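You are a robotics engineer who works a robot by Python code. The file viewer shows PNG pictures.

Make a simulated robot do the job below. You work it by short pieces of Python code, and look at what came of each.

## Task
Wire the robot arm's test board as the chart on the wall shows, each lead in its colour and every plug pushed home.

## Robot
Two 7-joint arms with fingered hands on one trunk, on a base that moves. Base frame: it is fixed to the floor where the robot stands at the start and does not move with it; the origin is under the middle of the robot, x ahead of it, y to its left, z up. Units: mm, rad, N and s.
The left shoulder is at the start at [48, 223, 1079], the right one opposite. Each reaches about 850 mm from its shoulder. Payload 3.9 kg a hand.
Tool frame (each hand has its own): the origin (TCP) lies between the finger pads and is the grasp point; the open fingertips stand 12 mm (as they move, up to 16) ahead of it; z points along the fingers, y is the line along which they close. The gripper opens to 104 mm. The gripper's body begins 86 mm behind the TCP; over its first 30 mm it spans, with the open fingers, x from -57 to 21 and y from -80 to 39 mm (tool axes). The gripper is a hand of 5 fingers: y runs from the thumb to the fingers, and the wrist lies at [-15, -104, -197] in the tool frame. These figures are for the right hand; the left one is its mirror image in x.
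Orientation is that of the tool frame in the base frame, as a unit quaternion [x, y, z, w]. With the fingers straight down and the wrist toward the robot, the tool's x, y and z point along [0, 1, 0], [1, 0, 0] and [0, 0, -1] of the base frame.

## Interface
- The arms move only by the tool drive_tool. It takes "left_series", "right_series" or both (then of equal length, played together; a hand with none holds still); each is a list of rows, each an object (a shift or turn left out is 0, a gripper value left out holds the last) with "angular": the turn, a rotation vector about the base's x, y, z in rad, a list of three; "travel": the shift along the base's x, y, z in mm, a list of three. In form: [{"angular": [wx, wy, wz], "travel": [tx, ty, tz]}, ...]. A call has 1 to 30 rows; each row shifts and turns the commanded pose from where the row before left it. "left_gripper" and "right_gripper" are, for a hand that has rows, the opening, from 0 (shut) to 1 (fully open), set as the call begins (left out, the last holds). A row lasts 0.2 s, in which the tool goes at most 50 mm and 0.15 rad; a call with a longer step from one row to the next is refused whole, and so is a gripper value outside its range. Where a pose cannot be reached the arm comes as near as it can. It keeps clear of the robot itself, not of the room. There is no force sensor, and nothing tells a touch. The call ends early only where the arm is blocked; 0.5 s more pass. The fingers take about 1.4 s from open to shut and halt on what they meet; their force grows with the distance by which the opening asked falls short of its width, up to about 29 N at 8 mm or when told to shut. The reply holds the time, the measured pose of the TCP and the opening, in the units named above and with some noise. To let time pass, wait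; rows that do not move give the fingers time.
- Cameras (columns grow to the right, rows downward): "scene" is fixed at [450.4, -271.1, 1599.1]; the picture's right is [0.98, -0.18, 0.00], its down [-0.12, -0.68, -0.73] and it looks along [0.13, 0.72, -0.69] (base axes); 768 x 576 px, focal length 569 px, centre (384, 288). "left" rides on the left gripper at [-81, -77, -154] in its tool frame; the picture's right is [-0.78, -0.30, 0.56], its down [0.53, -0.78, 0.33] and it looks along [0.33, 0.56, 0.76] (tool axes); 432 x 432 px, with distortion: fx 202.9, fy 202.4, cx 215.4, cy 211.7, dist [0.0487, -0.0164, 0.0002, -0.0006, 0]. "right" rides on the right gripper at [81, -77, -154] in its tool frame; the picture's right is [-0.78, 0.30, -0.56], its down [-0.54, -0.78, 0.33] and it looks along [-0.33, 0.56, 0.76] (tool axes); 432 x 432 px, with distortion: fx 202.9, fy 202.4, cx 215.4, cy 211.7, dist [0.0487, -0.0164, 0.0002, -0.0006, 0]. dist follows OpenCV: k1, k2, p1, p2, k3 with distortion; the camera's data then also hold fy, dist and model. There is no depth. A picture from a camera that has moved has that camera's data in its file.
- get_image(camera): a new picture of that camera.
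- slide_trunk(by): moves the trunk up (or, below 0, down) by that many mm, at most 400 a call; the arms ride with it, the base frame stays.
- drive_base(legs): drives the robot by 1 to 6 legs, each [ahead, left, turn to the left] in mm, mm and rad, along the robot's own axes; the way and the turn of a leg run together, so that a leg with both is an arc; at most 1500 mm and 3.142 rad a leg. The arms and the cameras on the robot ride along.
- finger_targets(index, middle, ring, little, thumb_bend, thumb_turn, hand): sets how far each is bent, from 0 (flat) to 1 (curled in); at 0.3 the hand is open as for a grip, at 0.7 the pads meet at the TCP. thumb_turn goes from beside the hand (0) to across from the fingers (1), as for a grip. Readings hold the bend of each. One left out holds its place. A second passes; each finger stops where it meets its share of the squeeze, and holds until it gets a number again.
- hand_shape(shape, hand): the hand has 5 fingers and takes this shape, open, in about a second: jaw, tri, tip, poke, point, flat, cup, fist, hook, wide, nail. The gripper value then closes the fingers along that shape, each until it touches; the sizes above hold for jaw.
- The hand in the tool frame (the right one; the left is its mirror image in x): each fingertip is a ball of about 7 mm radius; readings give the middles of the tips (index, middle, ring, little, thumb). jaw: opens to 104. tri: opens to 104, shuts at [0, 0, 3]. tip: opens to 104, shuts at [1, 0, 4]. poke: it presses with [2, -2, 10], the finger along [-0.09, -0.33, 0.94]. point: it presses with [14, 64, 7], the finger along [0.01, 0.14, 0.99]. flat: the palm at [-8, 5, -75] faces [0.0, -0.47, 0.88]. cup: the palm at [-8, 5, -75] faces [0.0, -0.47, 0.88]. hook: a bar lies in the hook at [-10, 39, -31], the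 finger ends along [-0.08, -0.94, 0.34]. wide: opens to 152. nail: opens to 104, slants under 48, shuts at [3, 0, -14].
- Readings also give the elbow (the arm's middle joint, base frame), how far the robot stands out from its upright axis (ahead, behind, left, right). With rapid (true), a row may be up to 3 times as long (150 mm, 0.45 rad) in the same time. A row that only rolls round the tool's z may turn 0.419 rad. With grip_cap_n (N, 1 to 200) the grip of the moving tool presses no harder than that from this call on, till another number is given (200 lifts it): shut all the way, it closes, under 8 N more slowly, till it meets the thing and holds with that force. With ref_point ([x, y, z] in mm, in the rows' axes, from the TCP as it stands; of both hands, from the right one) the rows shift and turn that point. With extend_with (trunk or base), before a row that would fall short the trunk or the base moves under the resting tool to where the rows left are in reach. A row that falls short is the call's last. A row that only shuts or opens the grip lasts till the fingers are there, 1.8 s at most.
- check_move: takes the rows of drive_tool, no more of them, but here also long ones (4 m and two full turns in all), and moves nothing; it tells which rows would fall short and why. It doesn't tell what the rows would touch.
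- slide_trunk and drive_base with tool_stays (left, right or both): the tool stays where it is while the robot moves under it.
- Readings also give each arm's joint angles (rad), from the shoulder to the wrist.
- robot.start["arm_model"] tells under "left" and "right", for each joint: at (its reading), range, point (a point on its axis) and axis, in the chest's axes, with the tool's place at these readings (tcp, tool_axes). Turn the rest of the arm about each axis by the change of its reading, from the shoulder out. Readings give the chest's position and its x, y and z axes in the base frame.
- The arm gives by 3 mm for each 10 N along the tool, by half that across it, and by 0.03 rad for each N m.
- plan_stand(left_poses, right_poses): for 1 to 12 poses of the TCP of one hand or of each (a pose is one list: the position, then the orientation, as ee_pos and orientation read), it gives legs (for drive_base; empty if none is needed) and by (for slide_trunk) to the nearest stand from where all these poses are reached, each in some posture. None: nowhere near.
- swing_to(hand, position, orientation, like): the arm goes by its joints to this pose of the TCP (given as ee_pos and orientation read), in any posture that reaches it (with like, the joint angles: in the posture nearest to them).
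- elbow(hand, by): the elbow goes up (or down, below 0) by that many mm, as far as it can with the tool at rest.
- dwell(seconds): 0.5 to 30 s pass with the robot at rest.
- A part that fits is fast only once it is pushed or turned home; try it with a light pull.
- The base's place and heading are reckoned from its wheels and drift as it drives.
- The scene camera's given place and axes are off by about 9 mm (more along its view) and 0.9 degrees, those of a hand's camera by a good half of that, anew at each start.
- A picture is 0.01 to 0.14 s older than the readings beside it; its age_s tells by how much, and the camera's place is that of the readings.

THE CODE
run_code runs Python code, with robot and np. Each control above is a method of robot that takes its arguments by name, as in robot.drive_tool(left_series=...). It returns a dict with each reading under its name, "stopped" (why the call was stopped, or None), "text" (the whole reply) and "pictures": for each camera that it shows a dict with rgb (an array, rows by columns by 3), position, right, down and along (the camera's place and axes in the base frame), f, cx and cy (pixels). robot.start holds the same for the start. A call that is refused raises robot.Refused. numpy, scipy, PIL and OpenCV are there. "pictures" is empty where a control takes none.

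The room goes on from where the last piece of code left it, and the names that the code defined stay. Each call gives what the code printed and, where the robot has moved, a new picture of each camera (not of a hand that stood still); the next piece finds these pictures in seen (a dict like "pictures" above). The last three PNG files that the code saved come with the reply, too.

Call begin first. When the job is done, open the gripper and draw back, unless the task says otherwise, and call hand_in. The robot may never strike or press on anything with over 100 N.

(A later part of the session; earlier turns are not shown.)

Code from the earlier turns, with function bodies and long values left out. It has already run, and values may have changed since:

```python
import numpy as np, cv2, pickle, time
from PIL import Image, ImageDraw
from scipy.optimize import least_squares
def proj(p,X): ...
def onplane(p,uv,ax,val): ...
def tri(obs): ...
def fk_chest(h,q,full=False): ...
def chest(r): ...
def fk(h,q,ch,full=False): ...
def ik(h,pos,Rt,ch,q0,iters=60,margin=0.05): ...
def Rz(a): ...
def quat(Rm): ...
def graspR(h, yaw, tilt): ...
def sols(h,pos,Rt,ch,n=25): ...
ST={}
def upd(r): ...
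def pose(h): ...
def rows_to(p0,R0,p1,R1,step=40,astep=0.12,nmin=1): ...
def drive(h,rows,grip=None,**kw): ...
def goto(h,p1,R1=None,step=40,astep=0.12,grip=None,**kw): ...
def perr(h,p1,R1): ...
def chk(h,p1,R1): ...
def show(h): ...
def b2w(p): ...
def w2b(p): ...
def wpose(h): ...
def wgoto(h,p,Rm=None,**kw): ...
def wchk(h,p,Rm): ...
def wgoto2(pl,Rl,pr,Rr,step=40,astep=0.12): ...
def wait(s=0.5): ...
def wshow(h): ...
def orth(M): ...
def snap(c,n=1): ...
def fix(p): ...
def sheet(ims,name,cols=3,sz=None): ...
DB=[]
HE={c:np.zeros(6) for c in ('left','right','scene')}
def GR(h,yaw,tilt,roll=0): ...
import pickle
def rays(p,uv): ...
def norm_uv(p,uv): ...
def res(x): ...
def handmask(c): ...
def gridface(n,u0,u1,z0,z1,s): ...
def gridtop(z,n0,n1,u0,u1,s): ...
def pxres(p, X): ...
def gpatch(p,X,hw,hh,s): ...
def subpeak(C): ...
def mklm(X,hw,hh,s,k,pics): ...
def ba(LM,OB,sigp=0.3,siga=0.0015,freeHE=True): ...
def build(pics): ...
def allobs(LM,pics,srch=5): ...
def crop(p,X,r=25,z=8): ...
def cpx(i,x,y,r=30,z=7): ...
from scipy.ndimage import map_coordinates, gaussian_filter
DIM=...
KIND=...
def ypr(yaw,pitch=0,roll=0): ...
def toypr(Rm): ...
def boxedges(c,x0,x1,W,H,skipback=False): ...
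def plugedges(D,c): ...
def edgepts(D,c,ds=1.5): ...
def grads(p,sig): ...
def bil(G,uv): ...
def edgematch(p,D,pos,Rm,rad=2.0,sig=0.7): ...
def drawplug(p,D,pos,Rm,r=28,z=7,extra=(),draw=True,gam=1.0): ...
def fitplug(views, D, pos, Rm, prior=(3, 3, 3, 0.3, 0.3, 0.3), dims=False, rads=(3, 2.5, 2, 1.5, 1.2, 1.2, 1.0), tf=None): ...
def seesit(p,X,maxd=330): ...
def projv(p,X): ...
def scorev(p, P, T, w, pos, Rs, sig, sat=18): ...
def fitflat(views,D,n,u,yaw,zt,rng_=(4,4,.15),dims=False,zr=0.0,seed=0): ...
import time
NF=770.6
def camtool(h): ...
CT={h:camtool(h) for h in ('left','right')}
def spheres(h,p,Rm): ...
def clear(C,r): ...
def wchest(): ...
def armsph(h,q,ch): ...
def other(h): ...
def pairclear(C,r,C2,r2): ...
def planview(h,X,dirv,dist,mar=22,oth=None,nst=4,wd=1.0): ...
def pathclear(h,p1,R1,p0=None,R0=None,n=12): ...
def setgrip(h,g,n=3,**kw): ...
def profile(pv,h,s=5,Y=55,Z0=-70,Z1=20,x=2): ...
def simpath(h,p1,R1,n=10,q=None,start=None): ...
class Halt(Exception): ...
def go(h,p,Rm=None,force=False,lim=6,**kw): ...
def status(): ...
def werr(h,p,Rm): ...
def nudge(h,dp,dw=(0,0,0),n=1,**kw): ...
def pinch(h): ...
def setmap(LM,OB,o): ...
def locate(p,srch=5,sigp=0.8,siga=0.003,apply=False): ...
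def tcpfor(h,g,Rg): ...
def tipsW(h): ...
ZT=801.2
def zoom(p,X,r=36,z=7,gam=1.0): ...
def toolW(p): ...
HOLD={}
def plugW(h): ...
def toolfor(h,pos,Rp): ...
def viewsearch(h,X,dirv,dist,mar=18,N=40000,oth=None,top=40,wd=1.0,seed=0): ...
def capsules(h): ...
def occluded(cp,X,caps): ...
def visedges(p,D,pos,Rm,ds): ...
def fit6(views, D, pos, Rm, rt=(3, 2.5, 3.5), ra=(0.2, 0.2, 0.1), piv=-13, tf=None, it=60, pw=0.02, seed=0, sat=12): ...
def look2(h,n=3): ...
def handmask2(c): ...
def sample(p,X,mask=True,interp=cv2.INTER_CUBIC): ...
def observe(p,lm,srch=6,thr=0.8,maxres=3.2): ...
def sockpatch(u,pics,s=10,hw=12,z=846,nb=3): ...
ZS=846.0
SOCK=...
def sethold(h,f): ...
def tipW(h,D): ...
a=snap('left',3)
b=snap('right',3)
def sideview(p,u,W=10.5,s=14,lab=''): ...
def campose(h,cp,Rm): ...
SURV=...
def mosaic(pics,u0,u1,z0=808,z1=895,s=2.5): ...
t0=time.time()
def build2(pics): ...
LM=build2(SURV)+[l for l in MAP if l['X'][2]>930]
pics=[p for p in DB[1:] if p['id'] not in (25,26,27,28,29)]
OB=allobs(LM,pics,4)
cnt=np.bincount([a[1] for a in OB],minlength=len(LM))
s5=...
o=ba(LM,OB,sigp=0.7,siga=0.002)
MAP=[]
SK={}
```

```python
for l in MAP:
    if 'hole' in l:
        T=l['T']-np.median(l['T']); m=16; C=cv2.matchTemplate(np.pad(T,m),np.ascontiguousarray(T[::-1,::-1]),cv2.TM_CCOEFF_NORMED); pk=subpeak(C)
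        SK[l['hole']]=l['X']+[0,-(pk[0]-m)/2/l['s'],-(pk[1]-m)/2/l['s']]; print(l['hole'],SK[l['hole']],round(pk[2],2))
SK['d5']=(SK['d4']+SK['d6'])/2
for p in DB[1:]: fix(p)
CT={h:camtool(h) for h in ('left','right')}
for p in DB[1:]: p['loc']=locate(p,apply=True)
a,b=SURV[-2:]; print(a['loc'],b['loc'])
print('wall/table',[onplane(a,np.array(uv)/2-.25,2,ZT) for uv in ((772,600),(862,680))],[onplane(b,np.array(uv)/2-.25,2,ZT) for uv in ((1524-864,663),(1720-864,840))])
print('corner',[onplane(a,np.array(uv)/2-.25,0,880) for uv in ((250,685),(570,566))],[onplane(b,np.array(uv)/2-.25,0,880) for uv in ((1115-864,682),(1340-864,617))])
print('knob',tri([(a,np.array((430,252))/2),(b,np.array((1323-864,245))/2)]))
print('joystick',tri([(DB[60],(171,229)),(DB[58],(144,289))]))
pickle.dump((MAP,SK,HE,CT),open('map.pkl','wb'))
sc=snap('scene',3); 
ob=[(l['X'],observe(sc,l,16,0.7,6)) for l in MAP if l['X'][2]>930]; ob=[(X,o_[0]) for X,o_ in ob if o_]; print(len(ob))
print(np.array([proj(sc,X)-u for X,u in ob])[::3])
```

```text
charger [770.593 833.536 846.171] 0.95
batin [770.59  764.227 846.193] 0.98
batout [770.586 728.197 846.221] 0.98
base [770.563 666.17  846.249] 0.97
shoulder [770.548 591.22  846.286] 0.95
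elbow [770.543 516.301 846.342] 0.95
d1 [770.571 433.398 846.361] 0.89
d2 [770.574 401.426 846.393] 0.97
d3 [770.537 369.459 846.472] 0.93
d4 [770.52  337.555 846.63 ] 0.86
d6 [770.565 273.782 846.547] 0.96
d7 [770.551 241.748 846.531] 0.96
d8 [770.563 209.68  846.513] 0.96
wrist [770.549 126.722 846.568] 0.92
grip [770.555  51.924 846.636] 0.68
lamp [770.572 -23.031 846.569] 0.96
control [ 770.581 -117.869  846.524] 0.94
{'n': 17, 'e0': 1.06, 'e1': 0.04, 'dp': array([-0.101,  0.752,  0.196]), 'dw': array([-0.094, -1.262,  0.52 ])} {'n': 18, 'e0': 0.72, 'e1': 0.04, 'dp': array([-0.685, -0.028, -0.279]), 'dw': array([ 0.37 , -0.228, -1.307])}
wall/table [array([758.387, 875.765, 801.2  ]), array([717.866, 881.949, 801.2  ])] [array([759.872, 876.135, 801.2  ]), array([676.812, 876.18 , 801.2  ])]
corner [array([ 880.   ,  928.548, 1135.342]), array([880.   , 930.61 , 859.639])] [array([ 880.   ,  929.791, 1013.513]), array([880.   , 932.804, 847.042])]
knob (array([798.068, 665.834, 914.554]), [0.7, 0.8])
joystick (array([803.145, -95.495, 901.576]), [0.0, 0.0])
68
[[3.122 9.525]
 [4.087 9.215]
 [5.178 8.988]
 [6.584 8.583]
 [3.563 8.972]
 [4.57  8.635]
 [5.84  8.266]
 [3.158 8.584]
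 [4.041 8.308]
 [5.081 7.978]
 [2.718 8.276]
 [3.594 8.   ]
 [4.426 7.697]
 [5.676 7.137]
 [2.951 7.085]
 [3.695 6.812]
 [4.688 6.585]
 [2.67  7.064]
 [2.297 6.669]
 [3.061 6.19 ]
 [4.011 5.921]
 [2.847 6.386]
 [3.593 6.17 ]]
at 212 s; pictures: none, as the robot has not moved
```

```python
for k in SK: SK[k][0]=NF; SK[k][2]=846.6-0.00045*SK[k][1]
SK['grip'][1]=51.85
def calscene(ob):
    X=np.array([a for a,b in ob]);U=np.array([b for a,b in ob])
    def f(x):
        HE['scene']=x*[1,1,1,.001,.001,.001]; fix(sc); e=(proj(sc,X)-U).ravel()/0.2; return np.r_[np.sign(e)*2*np.sqrt(np.log1p(e*e/4)),x/25]
    o=least_squares(lambda x:(f(x),np.r_[(proj(sc,X)-U).ravel(),x/25])[1],HE['scene']/[1,1,1,.001,.001,.001]); o=least_squares(f,o.x); f(o.x); print(o.x,np.median(np.linalg.norm(proj(sc,X)-U,axis=1)))
calscene(ob)
ob=[(l['X'],observe(sc,l,4,0.7,9)) for l in MAP]; ob=[(X,o_[0]) for X,o_ in ob if o_]; print(len(ob),sum(X[2]<930 for X,_ in ob)); calscene(ob)
print('handle',onplane(sc,(50,133),1,870),onplane(sc,(105,120),1,870),onplane(sc,(103,118),1,925),'frame',onplane(sc,(170,215),1,915))
print('cab',onplane(sc,(696,458),0,878),onplane(sc,(515,575),1,onplane(sc,(696,458),0,878)[1]))
print('shelf',onplane(sc,(530,88),0,876),onplane(sc,(740,153),0,878), onplane(sc,(688,146),2,1370))
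OBST=[([450,-225,765],[880,877,ZT]),([758,-215,800],[880,877,814]),([770,-162,800],[870,863,875]),([770,182,800],[860,460,888]),([785,260,800],[850,382,902]),
      ([785,-145,800],[815,145,917]),([785,500,800],[815,682,917]),([875,-900,0],[1000,1200,2400]),([-600,912,0],[1000,1200,2400]),([560,-1000,0],[880,-240,985]),([680,-460,0],[880,-260,1090]),
      ([590,-600,1340],[880,930,1480]),([150,855,930],[350,930,1100])]
HOME={'left':([600,470,1010],GR('left',0.35,0.5)),'right':([600,-30,1010],GR('right',-0.35,0.5))}
def home(h):
    p,Rm=wpose(h)
    if p[0]>700 or p[2]<900: go(h,[min(p[0]-20,740),p[1],max(p[2]+30,900)],force=True)
    go(h,*HOME[h])
home('left'); home('right'); status()
def topview(pics,name='t.png',u0=-230,u1=900,n0=430,n1=790,s=1.5,z=806):
    G=gridtop(z,n0,n1,u0,u1,s); ims=[]
    for p in pics:
        im,ok=sample(p,G); im=Image.fromarray((im*ok[...,None]).astype(np.uint8)); d=ImageDraw.Draw(im)
        for u in range(int(np.ceil(u0/50))*50,int(u1),50):
            for n in range(int(np.ceil(n0/50))*50,int(n1),50): x,y=(u1-u)*s,(n1-n)*s; d.ellipse([x-1,y-1,x+1,y+1],fill=(0,0,0))
            d.text(((u1-u)*s-8,im.height-11),str(u),fill=(255,255,0))
        for n in range(int(np.ceil(n0/50))*50,int(n1),50): d.text((2,(n1-n)*s-5),str(n),fill=(255,255,0))
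        ims.append(im)
    sheet(ims,name,1)
wait(0.5); OV=[snap('scene',2),snap('left',2),snap('right',2)]; topview(OV)
```

```text
[  5.948   5.294 -13.851   8.554   4.012 -13.378] 0.056154281455365496
78 8
[  5.636   5.289 -13.89    8.567   3.763 -13.547] 0.0515399667037003
handle [ 246.971  870.    1025.737] [ 357.007  870.    1026.22 ] [ 355.27   925.    1006.892] frame [424.02  915.    720.687]
cab [ 878.    -271.411  920.952] [ 579.437 -271.411  921.067]
shelf [ 876.     150.054 1260.   ] [ 878.    -150.345 1311.782] [ 745.261 -175.274 1370.   ]
left [ 599.   470.9 1009.4] q [ 2.35  1.41 -1.87  2.16  1.75 -1.01 -0.6 ] elb [ 262.  731. 1122.] w 20.4 clr hand 122 arm 55
right [ 599.3  -30.3 1009.9] q [ 1.21  1.02 -0.53  2.23  1.41 -1.47 -0.36] elb [ 364. -310. 1011.] w 21.5 clr hand 124 arm 120
at 220 s; pictures: scene, right, left, t.png
```

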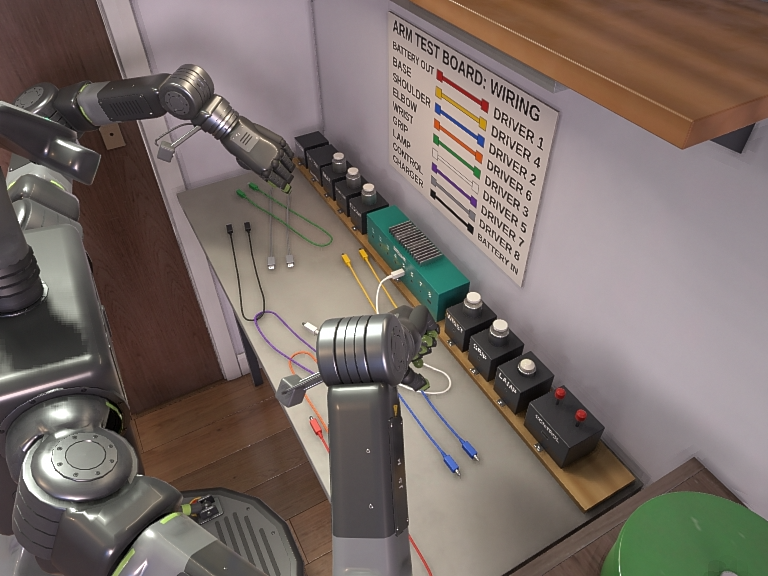

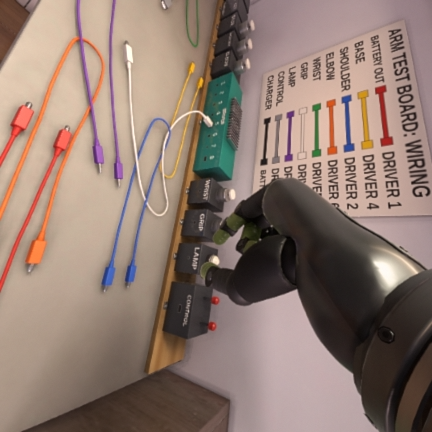

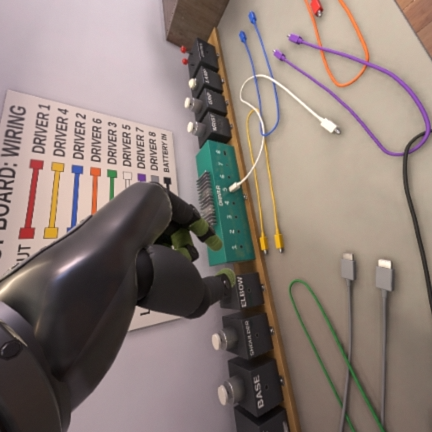

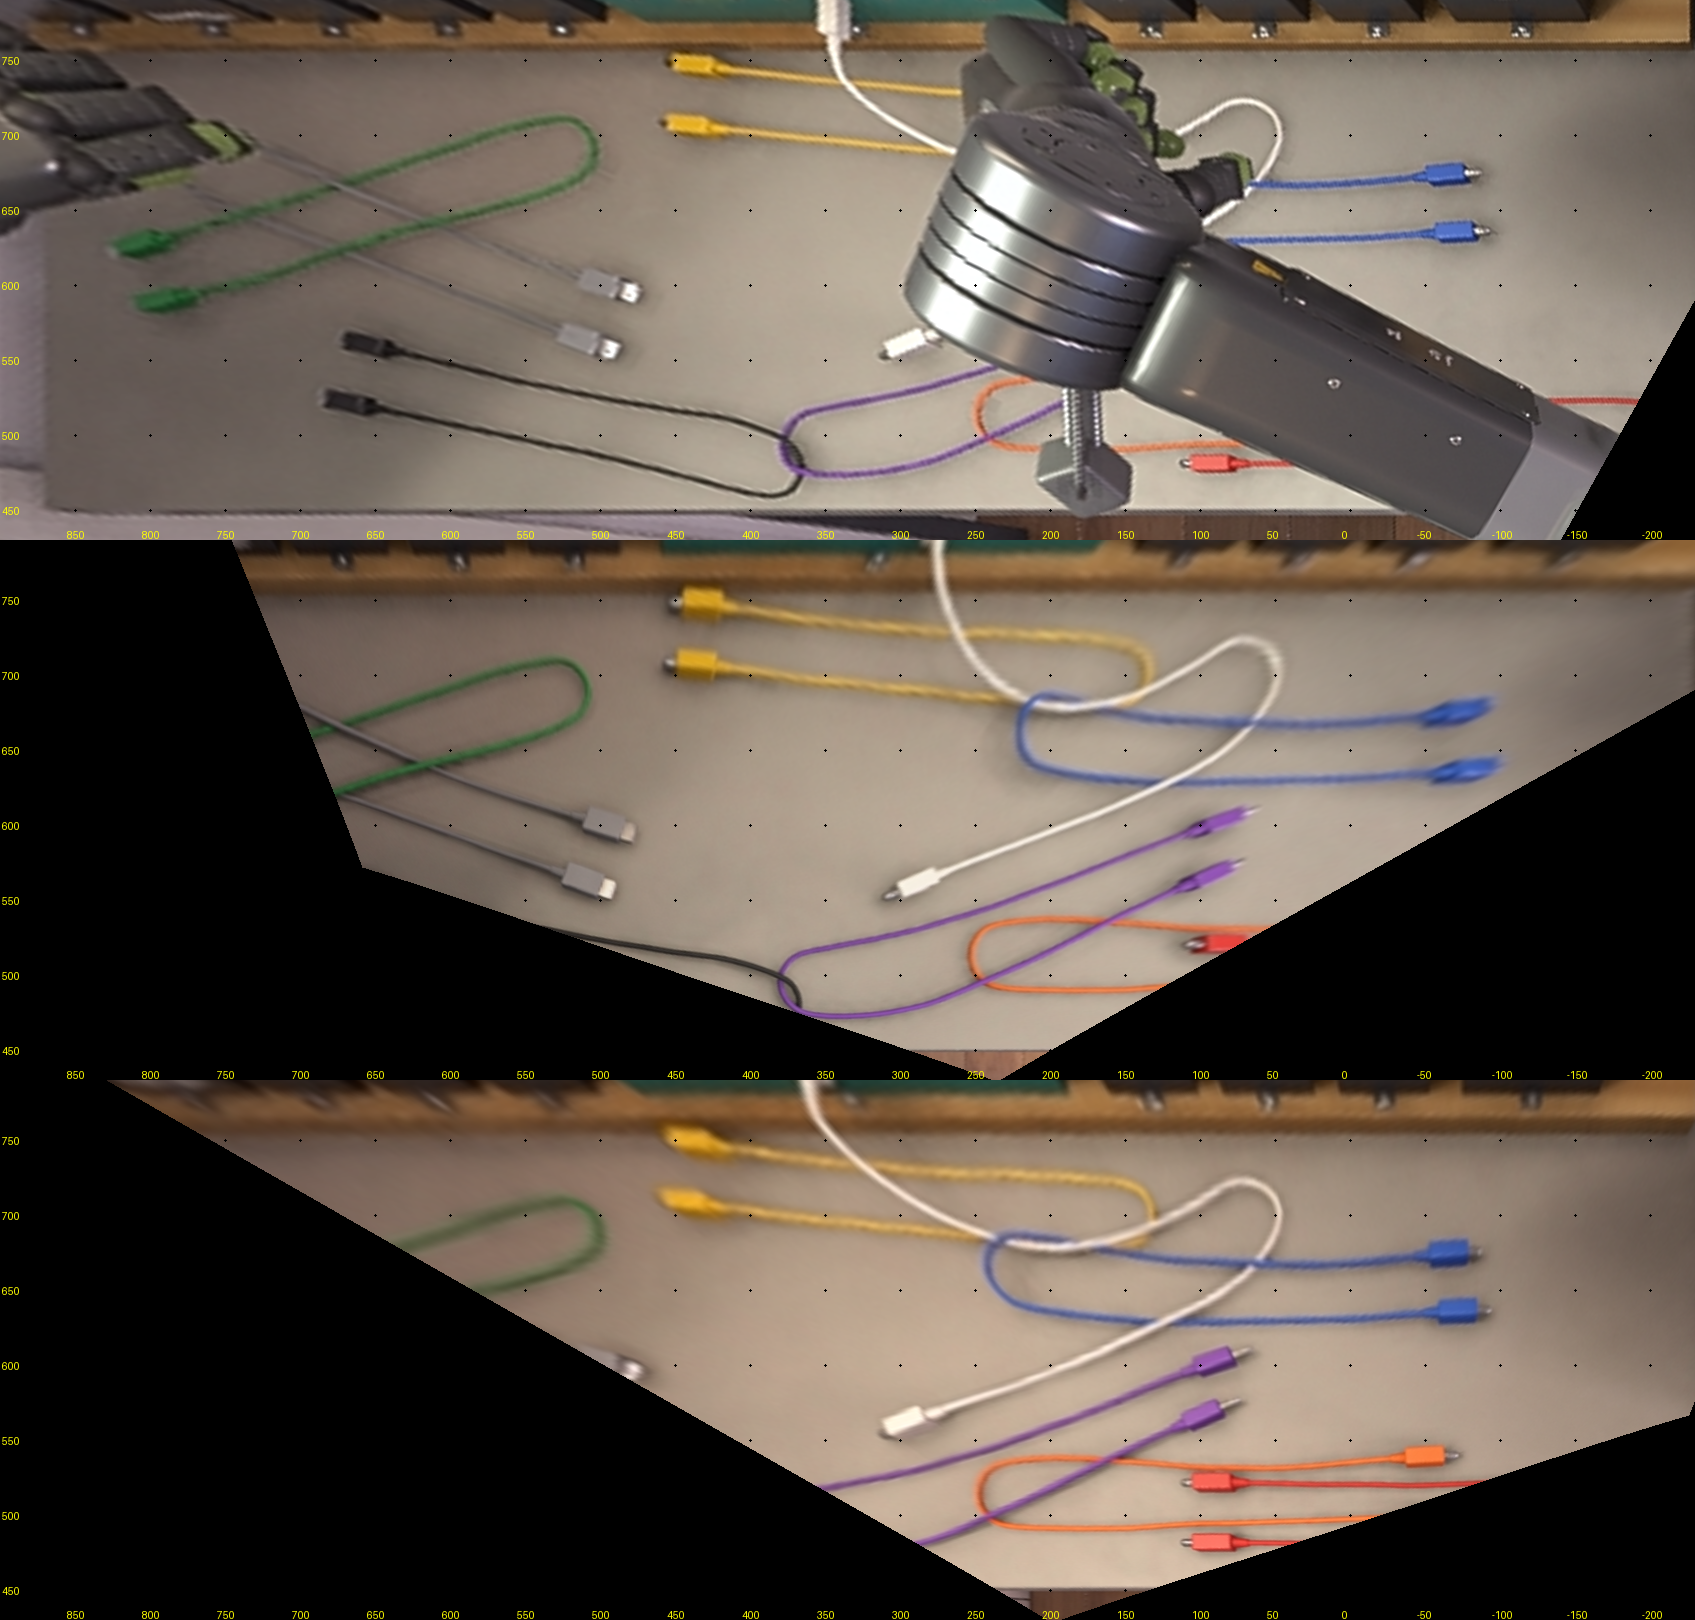

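```python
src=r'''
def go(h,p,Rm=None,force=False,lim=6,**kw):
    if Rm is None: Rm=wpose(h)[1]
    s=simpath(h,p,Rm); s0=simpath(h,*wpose(h),n=1)
    if not force and (s['hand']<min(lim,s0['hand']) or s['arm']<min(10,s0['arm']) or s['pair']<min(5,s0['pair']) or s['err']>0.02): raise Halt('%s path: %s'%(h,s))
    r=wgoto(h,p,Rm,**kw)
    if r['stopped']: raise Halt(r['text'][:400])
    e=np.linalg.norm(wpose(h)[0]-p)
    if e>7: raise Halt('short by %.0f: %s'%(e,r['text'][:400]))
    return r
KD={}
def hover(h,color,n,u,yawd,tilt=0.65,back=16,rng_=(6,6,.2),hz=40,grip=None,extra=True):
    D=DIM[KIND[color]]; yaw=np.radians(yawd); Rg=GR(h,yaw,tilt); g=np.array([n,u,ZT+7])+ypr(yaw)@[-back,0,0]
    setgrip(h,grip or (D['W']+11)/104,3)
    if wpose(h)[0][2]>900: go(h,tcpfor(h,g+[0,0,110],Rg),Rg)
    go(h,tcpfor(h,g+[0,0,hz],Rg),Rg); wait(0.6)
    a=snap(h,2); a['caps']=capsules(h); f=fitflat([a],D,n,u,yaw,ZT,rng_); KD[h]=dict(D=D,f=f,tilt=tilt,back=back,color=color,pic=a)
    print('seen',f['pos'].round(1),round(np.degrees(f['yaw']),1),'score %.2f'%f['score']); return drawplug(a,D,f['pos'],f['R'],r=36,z=7,gam=.8)
def grab(h,cap=22,lift=30,dz=0):
    k=KD[h]; f=k['f']; Rg=GR(h,f['yaw'],k['tilt']); g=f['pos']+f['R']@[-k['back'],0,0]
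    go(h,tcpfor(h,[g[0],g[1],ZT+7+9+dz],Rg),Rg,step=12,lim=0); t=tipsW(h).mean(0)
    nudge(h,[(g[0]-t[0])*.7,(g[1]-t[1])*.7,ZT+6.6+dz-t[2]],n=3); print('tips',tipsW(h).round(1).tolist(),'want',g.round(1))
    setgrip(h,0.0,8,grip_cap_n=10); p,Rm=wpose(h); t=tipsW(h).mean(0); w1=ST[h+'_width']
    lat=f['R'][:,1]*((t-f['pos'])@f['R'][:,1]); HOLD[h]=[Rm.T@(f['pos']+lat-p),Rm.T@f['R']]
    setgrip(h,0.0,3,grip_cap_n=cap); print('closed',w1,ST[h+'_width'],tipsW(h).round(1).tolist())
    nudge(h,[0,0,lift],n=max(2,int(lift/7))); wait(0.5); a=snap(h,2); print('lifted',ST[h+'_width'],ST[h+'_fingertips'][0],ST[h+'_fingertips'][4])
    return drawplug(a,k['D'],*plugW(h),r=36,z=7,gam=.8)
def carry(h,pos,yawd,pitch=0,roll=0,**kw):
    kw.setdefault('step',22); kw.setdefault('astep',0.09); return go(h,*toolfor(h,pos,ypr(np.radians(yawd),pitch,roll)),**kw)
def viewer(h,X,X2=None,dirv=(-0.25,1,0.42),dist=140,mar=20):
    # h holds; the other hand looks at X. X2: farthest place of the plug
    o=other(h); ch=wchest(); q=ST[h+'_joint angles']; Cs=[];rs=[]
    for P in (X,X if X2 is None else X2):
        q,e=ik(h,*toolfor(h,P,plugW(h)[1]),ch,q); C,r,_,_=armsph(h,q,ch); Cs.append(C); rs.append(r)
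    dv=np.array(dirv,float)*[1,1 if o=='left' else -1,1]
    v=viewsearch(o,X,dv,dist,mar=mar,oth=(np.vstack(Cs),np.concatenate(rs)))
    if v is None: raise Halt('no view')
    print({k:a for k,a in v.items() if k!='R'}); return v
def toview(o,v):
    sg=1 if o=='left' else -1
    if np.linalg.norm(wpose(o)[0]-v['p'])>120: go(o,v['p']+[-70,50*sg,35],v['R'])
    go(o,v['p'],v['R'],step=20)
def fromview(o):
    sg=1 if o=='left' else -1; go(o,wpose(o)[0]+[-70,50*sg,35],force=True,step=25)
def look2(h,n=3,both=True):
    out=[]
    for c in ((h,other(h)) if both else (h,)):
        a=snap(c,n); a['caps']=capsules(h); a['loc']=l=locate(a,apply=True); out.append(a)
        print(c,'loc',None if l is None else (l['n'],l['e0'],l['e1']),end='; ')
    return out
def measure(h,wide=False,both=True):
    D=KD[h]['D']; wait(0.5); vs=look2(h,both=both); pos,Rp=plugW(h)
    f=fit6(vs,D,pos,Rp,rt=(4,3,4) if wide else (2.5,2,2),ra=(.25,.3,.15) if wide else (.12,.12,.08),piv=-KD[h]['back'])
    if wide: f=fit6(vs,D,f['pos'],f['R'],rt=(2,2,2),ra=(.12,.12,.08),piv=-KD[h]['back'])
    t0=tipW(h,D)[0]; sethold(h,f); t,ang=tipW(h,D); KD[h]['vs']=vs
    print('tip',t.round(1),'ypr',ang.round(1),'score',f['score'],'moved',(t-t0).round(1),'tilt %.2f'%np.arcsin(wpose(h)[1][0,2]))
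    ex=[SK[KD[h]['sock']]] if 'sock' in KD[h] else []
    return [drawplug(p,D,f['pos'],f['R'],r=40,z=7,extra=ex,gam=.75) for p in vs]
def align(h,gap=2.0,tol=0.45,N=10,roll=None,first=True):
    D=KD[h]['D']; tgt=SK[KD[h]['sock']]-[gap,0,0]
    if roll is None: roll=0.0
    if first: go(h,*toolfor(h,tgt-[D['P']+5,0,0],ypr(0,0,roll)),step=8,astep=.05,lim=-5); nudge(h,[5,0,0],n=3)
    for i in range(N):
        e=tgt-tipW(h,D)[0]
        if np.hypot(e[1],e[2])<tol and abs(e[0])<1.2: break
        g=0.8 if np.hypot(e[1],e[2])>1.5 else 0.5
        nudge(h,[-5+e[0]*0.6,e[1]*g,e[2]*g]); nudge(h,[5,0,0],n=3)
    print('aligned in',i,'err',(tipW(h,D)[0]-tgt).round(2),tipW(h,D)[1].round(1))
def push(h,maxlag=6.5,over=9.0,step=2.5):
    p0=plugW(h)[0]; cmd=p0[0]; log=[]
    while True:
        nudge(h,[step,0,0]); cmd+=step; p1=plugW(h)[0]; lag=cmd-p1[0]; log.append((round(p1[0]-NF,1),round(lag,1)))
        if lag>maxlag or cmd>NF+over: break
    KD[h]['lag']=lag; print('push (shoulder-face, lag)',[tuple(map(float,a)) for a in log],'lat',(p1-SK[KD[h]['sock']])[1:].round(1),ST[h+'_fingertips'][0],ST[h+'_fingertips'][4],ST[h+'_width'])
def side(c,sock,D,n=3):
    b=snap(c,n); b['loc']=locate(b,apply=True); return sideview(b,SK[sock][1],D['W'],lab=sock,L=D['L'])
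def sideview(p,u,W=10.5,s=14,lab='',L=25):
    sg=1 if p['position'][1]>u else -1
    n=np.arange(738,778,1/s); z=np.arange(862,830,-1/s); N,Z=np.meshgrid(n,z)
    im,ok=sample(p,np.stack([N,0*N+u+sg*W/2,Z],-1)); im=im.astype(float); im=(im-im.min())/(np.percentile(im,99.5)-im.min()+1e-6)
    im=Image.fromarray((255*np.clip(im,0,1)**.7).astype(np.uint8)); d=ImageDraw.Draw(im)
    for nn in (NF,NF-L):
        x=(nn-738)*s; d.line([x,0,x,110],fill=(255,255,0)); d.line([x,32*s-110,x,32*s],fill=(255,255,0))
    d.text((3,3),'%s %s %d %s'%(lab,p['cam'],p['id'],(p['loc']['n'],p['loc']['e1']) if p.get('loc') else None),fill=(255,255,0)); return im
def release(h):
    D=KD[h]['D']; nudge(h,[-max(0,KD[h].get('lag',0)-1.5),0,0],n=2)
    setgrip(h,(D['W']+7)/104,6); nudge(h,[-6,0,14],n=2); nudge(h,[-14,0,20],n=2); wait(0.5)
'''
open('h14.py','w').write(src); exec(src)
upd(robot.hand_shape(shape='tip',hand='right'))
go('right',[620,-80,1010],GR('right',-0.35,0.5))
ims=[hover('left','white',556,304,111,tilt=0.65)]; status()
ims.append(grab('left')); sheet(ims,'g.png')
```

```text
seen [557.1 301.  806.4] 112.3 score 0.39
left [564.2 289.2 852.6] q [ 2.11  0.03 -2.13  1.9   1.5  -1.78  1.89] elb [ 510.  401. 1193.] w 22.1 clr hand 52 arm 96
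right [ 620.5  -82.1 1011.8] q [ 1.18  1.11 -0.47  2.1   1.51 -1.44 -0.54] elb [ 341. -326. 1011.] w 98.8 clr hand 111 arm 125
tips [[579.4, 291.7, 808.7], [547.0, 277.6, 809.2]] want [563.2 286.2 806.4]
closed 9.3 8.6 [[574.1, 287.7, 808.8], [553.5, 279.4, 810.7]]
lifted 8.0 [-1.1, 10.5, 3.5] [-0.3, -10.8, 2.9]
at 236 s; pictures: scene, right, left, g.png
```

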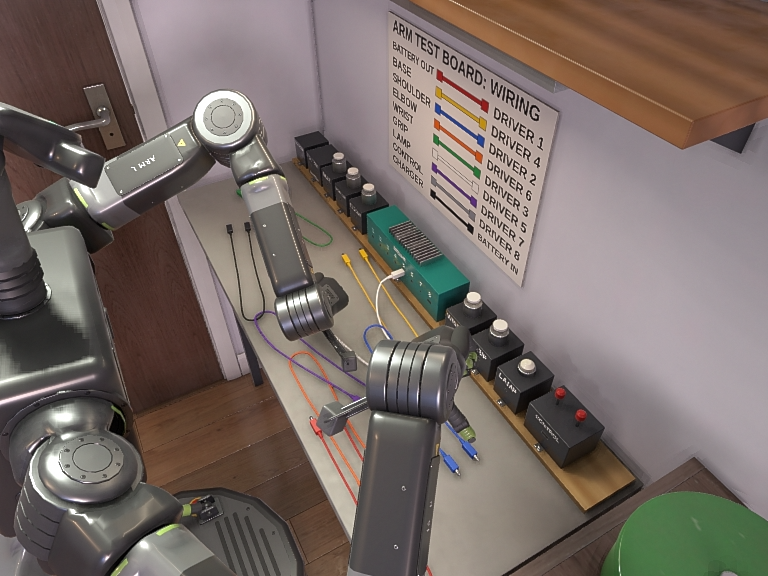

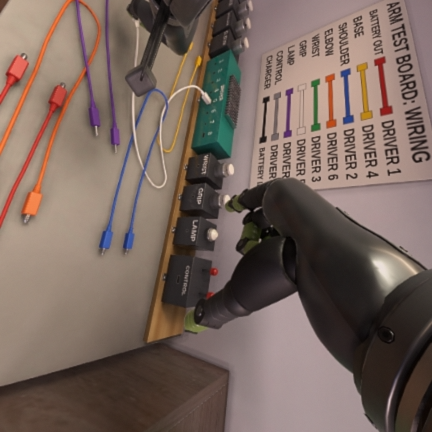

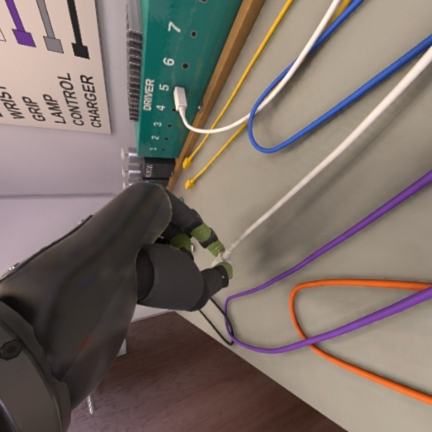

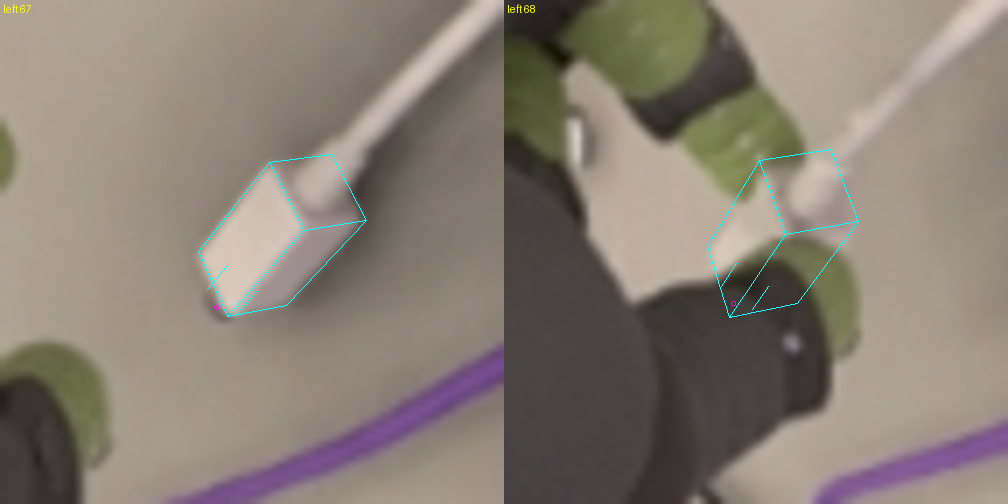

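```python
OBST[9]=([570,-1000,0],[880,-262,930]); OBST[10]=([670,-480,0],[880,-275,1050])
setgrip('right',0.2,3); go('right',[620,-150,1010],GR('right',-0.2,0.6))
h='left'; KD[h]['sock']='grip'; S_=SK['grip']
carry(h,[620,220,880],70); carry(h,[690,90,875],5); carry(h,S_-[32,0,0],0); status()
v=viewer(h,S_-[18,0,0],S_+[4,0,0]); toview('right',v); status()
carry(h,S_-[20,0,0],0,step=8)
ims=measure(h,wide=True); sheet(ims,'g.png')
```

```text
left [718.6  50.5 853.4] q [ 1.94  0.09 -2.05  1.52  1.02 -0.44  0.16] elb [ 522.  419. 1146.] w 8.2 clr hand 46 arm 134
right [ 621.8 -151.2 1009.2] q [ 0.91  1.34 -0.3   1.99  1.76 -1.24 -1.02] elb [ 268. -355. 1033.] w 18.7 clr hand 110 arm 194
{'p': array([837.809,  31.555, 969.592]), 'dir': array([-0.21, -0.93,  0.31]), 'dist': 171, 'ytr': array([0.54, 1.33, 0.37]), 'uv': (65, 118), 'cost': np.float64(3.0)}
Traceback (most recent call last):
  File "code43", line 6, in <module>
    v=viewer(h,S_-[18,0,0],S_+[4,0,0]); toview('right',v); status()
                                        ~~~~~~^^^^^^^^^^^
Halt: right path: {'hand': -1, 'tips': 80, 'arm': 13, 'pair': 51, 'err': 0.0, 'q': array([ 0.89 ,  0.634, -0.226,  1.423,  2.093, -1.171, -2.175])}
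at 247 s; pictures: scene, right, left
```

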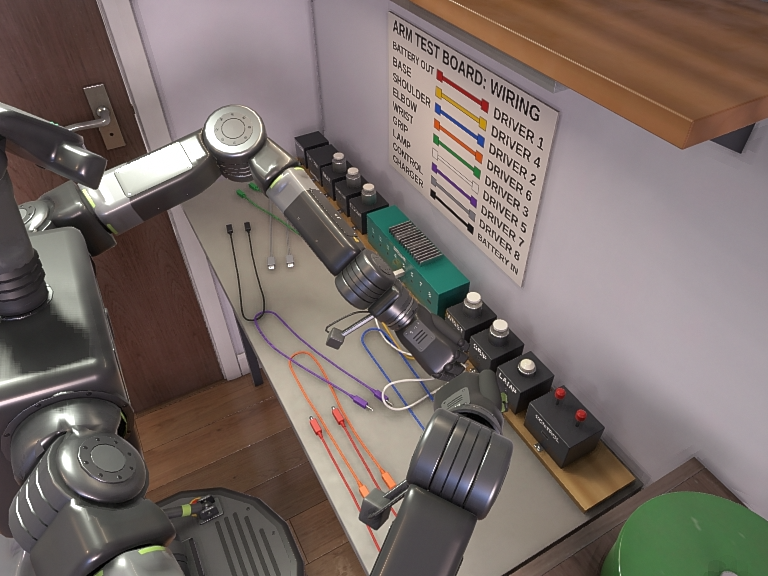

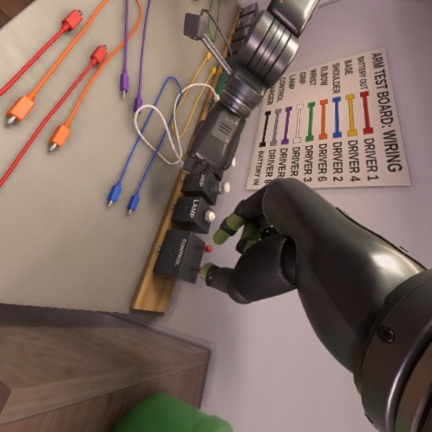

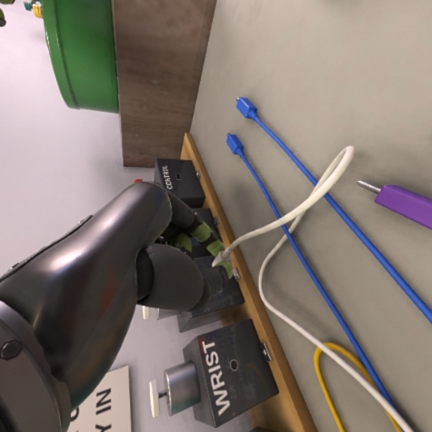

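```python
src=r'''
def qual(s): return min(s['hand'],s['arm'],s['pair']+5,s['tips']+5) if s['err']<0.01 else -99
def via(o,p,Rm,cands,need=12,**kw):
    best=None; p=np.array(p,float); s0=qual(simpath(o,*wpose(o),n=1))
    for c in [None]+list(cands):
        if c is None: ql=qual(simpath(o,p,Rm))+6
        else:
            s1=simpath(o,*c); s2=simpath(o,p,Rm,q=s1['q'],start=c); ql=min(qual(s1),qual(s2))
        if best is None or ql>best[0]: best=(ql,c)
    if best[0]<min(need,s0): raise Halt('no clear way %s'%best[0])
    if best[1] is not None: go(o,*best[1],force=True)
    go(o,p,Rm,force=True,**kw)
def toview(o,v):
    sg=1 if o=='left' else -1
    via(o,v['p'],v['R'],[(v['p']+np.array(d),v['R']) for d in ([-70,50*sg,35],[-50,20*sg,50],[-60,0,60],[-20,30*sg,70])],step=25)
def fromview(o,p=None,Rm=None):
    sg=1 if o=='left' else -1; p0,R0=wpose(o)
    if p is None: p,Rm=HOME[o]
    via(o,p,Rm,[(p0+np.array(d),R0) for d in ([-70,50*sg,35],[-50,20*sg,50],[-60,0,60],[-20,30*sg,70])])
'''
open('h15.py','w').write(src); exec(src)
v=viewer(h,S_-[18,0,0],S_+[4,0,0]); toview('right',v); status()
carry(h,S_-[20,0,0],0,step=8)
ims=measure(h,wide=True); sheet(ims,'g.png')
```

```text
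{'p': array([837.809,  31.555, 969.592]), 'dir': array([-0.21, -0.93,  0.31]), 'dist': 171, 'ytr': array([0.54, 1.33, 0.37]), 'uv': (65, 118), 'cost': np.float64(3.0)}
left [719.7  50.4 853.4] q [ 1.94  0.08 -2.05  1.52  1.02 -0.44  0.17] elb [ 527.  420. 1140.] w 8.2 clr hand 45 arm 135
right [837.3  32.8 967.9] q [ 1.03  0.42 -0.29  1.1   1.99 -1.2  -2.34] elb [ 443. -170.  901.] w 18.7 clr hand 32 arm 28
left loc (3, 1.43, 0.07); right loc (10, 0.28, 0.05); tip [759.1  50.9 845.2] ypr [ 0.4 -1.1  1. ] score 0.413 moved [ 0.3 -1.8 -0.2] tilt 0.64
at 252 s; pictures: scene, right, left, g.png
```

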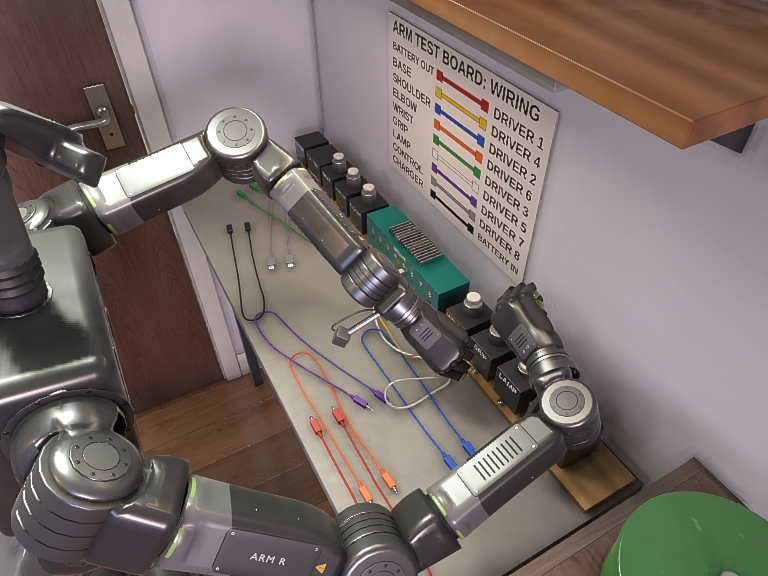

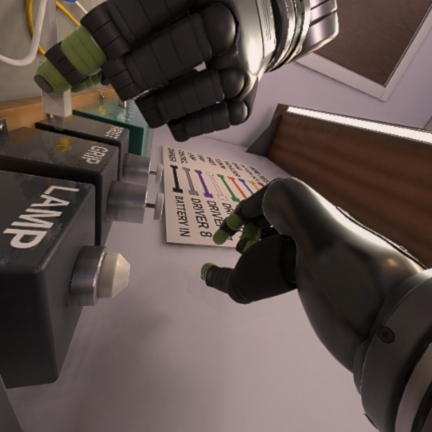

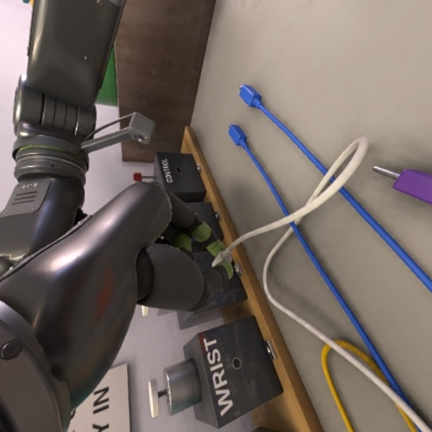

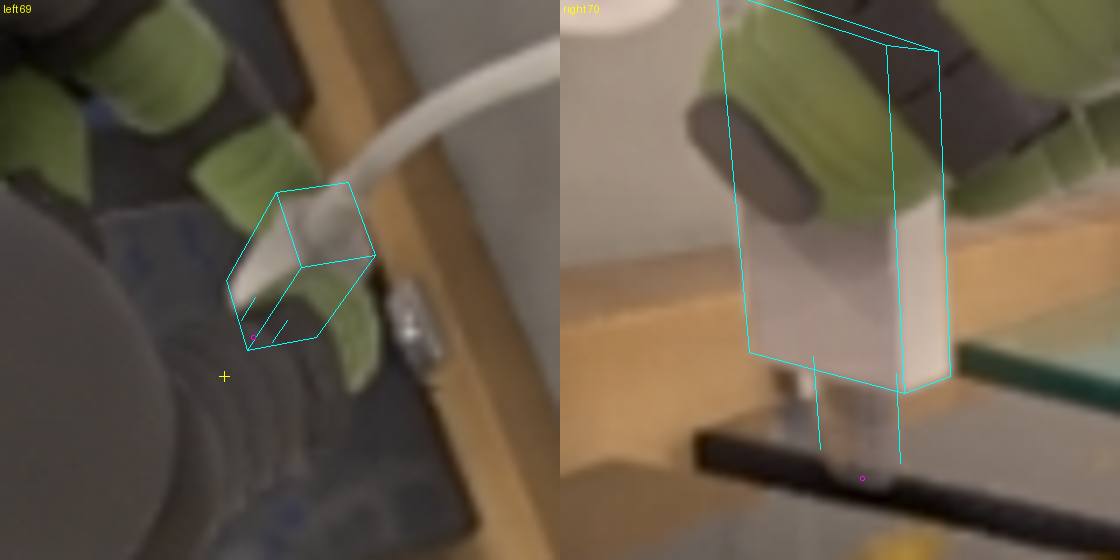

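```python
DIM['barrel']['P']=10.0
align(h,gap=2.5); ims=measure(h); align(h,gap=2.0,first=False)
push(h); ims.append(side('right','grip',KD[h]['D'])); sheet(ims,'g.png')
```

```text
aligned in 9 err [ 0.05 -1.08  1.76] [-0.1 -0.1 -0.1]
left loc (3, 3.59, 0.07); right loc (10, 0.28, 0.06); tip [768.4  51.5 847.6] ypr [-0.8  0.   1.1] score 0.513 moved [ 0.7  0.9 -0.5] tilt 0.66
aligned in 8 err [ 0.57  0.18 -0.37] [-0.9  0.1  1.1]
push (shoulder-face, lag) [(-8.9, -0.0), (-8.5, 2.0), (-5.8, 1.9), (-4.0, 2.6), (-1.3, 2.4), (-1.1, 4.7), (3.1, 3.0), (3.6, 4.9), (3.2, 7.8)] lat [-1.7  0.2] [-2.1, 9.0, 2.8] [-2.7, -9.1, 2.0] 7.7
at 288 s; pictures: scene, left, g.png
```

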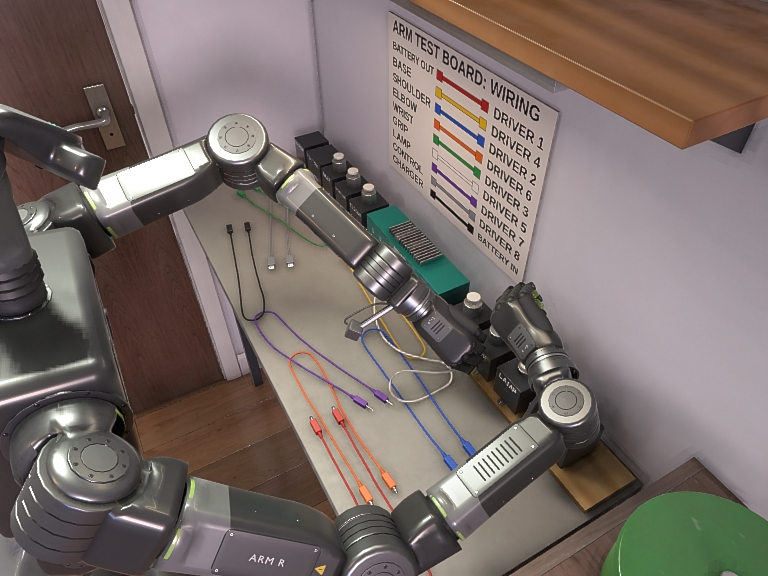

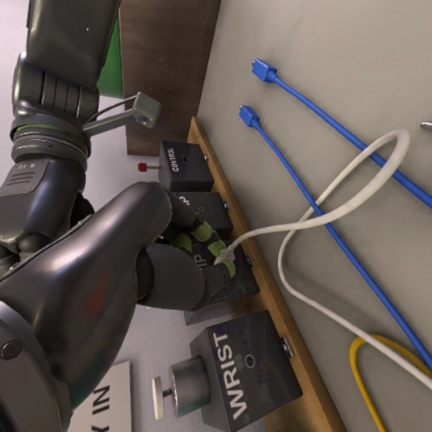

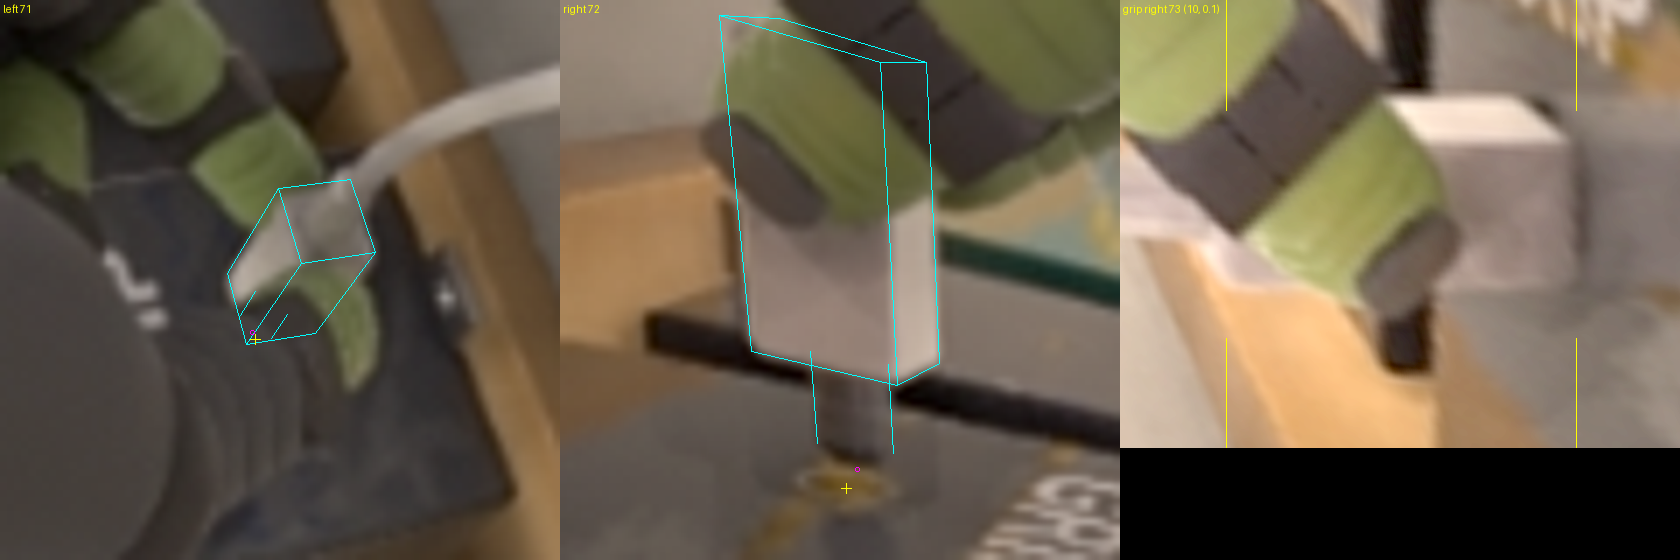

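```python
release(h); ims=[side('right','grip',KD[h]['D'])]; sheet(ims,'g.png')
fromview('right',[620,-130,1010],GR('right',-0.2,0.6)); home('left'); wait(0.5); status()
OV=[snap('scene',2),snap('left',2),snap('right',2)]; topview(OV)
```

```text
left [ 600.4  472.  1007.1] q [ 2.51  1.41 -2.03  2.15  1.78 -0.99 -0.62] elb [ 260.  730. 1122.] w 18.4 clr hand 124 arm 56
right [ 618.8 -129.1 1010.7] q [ 0.98  1.31 -0.36  2.04  1.72 -1.25 -0.94] elb [ 281. -352. 1028.] w 18.7 clr hand 123 arm 195
at 300 s; pictures: scene, right, left, g.png, t.png
```

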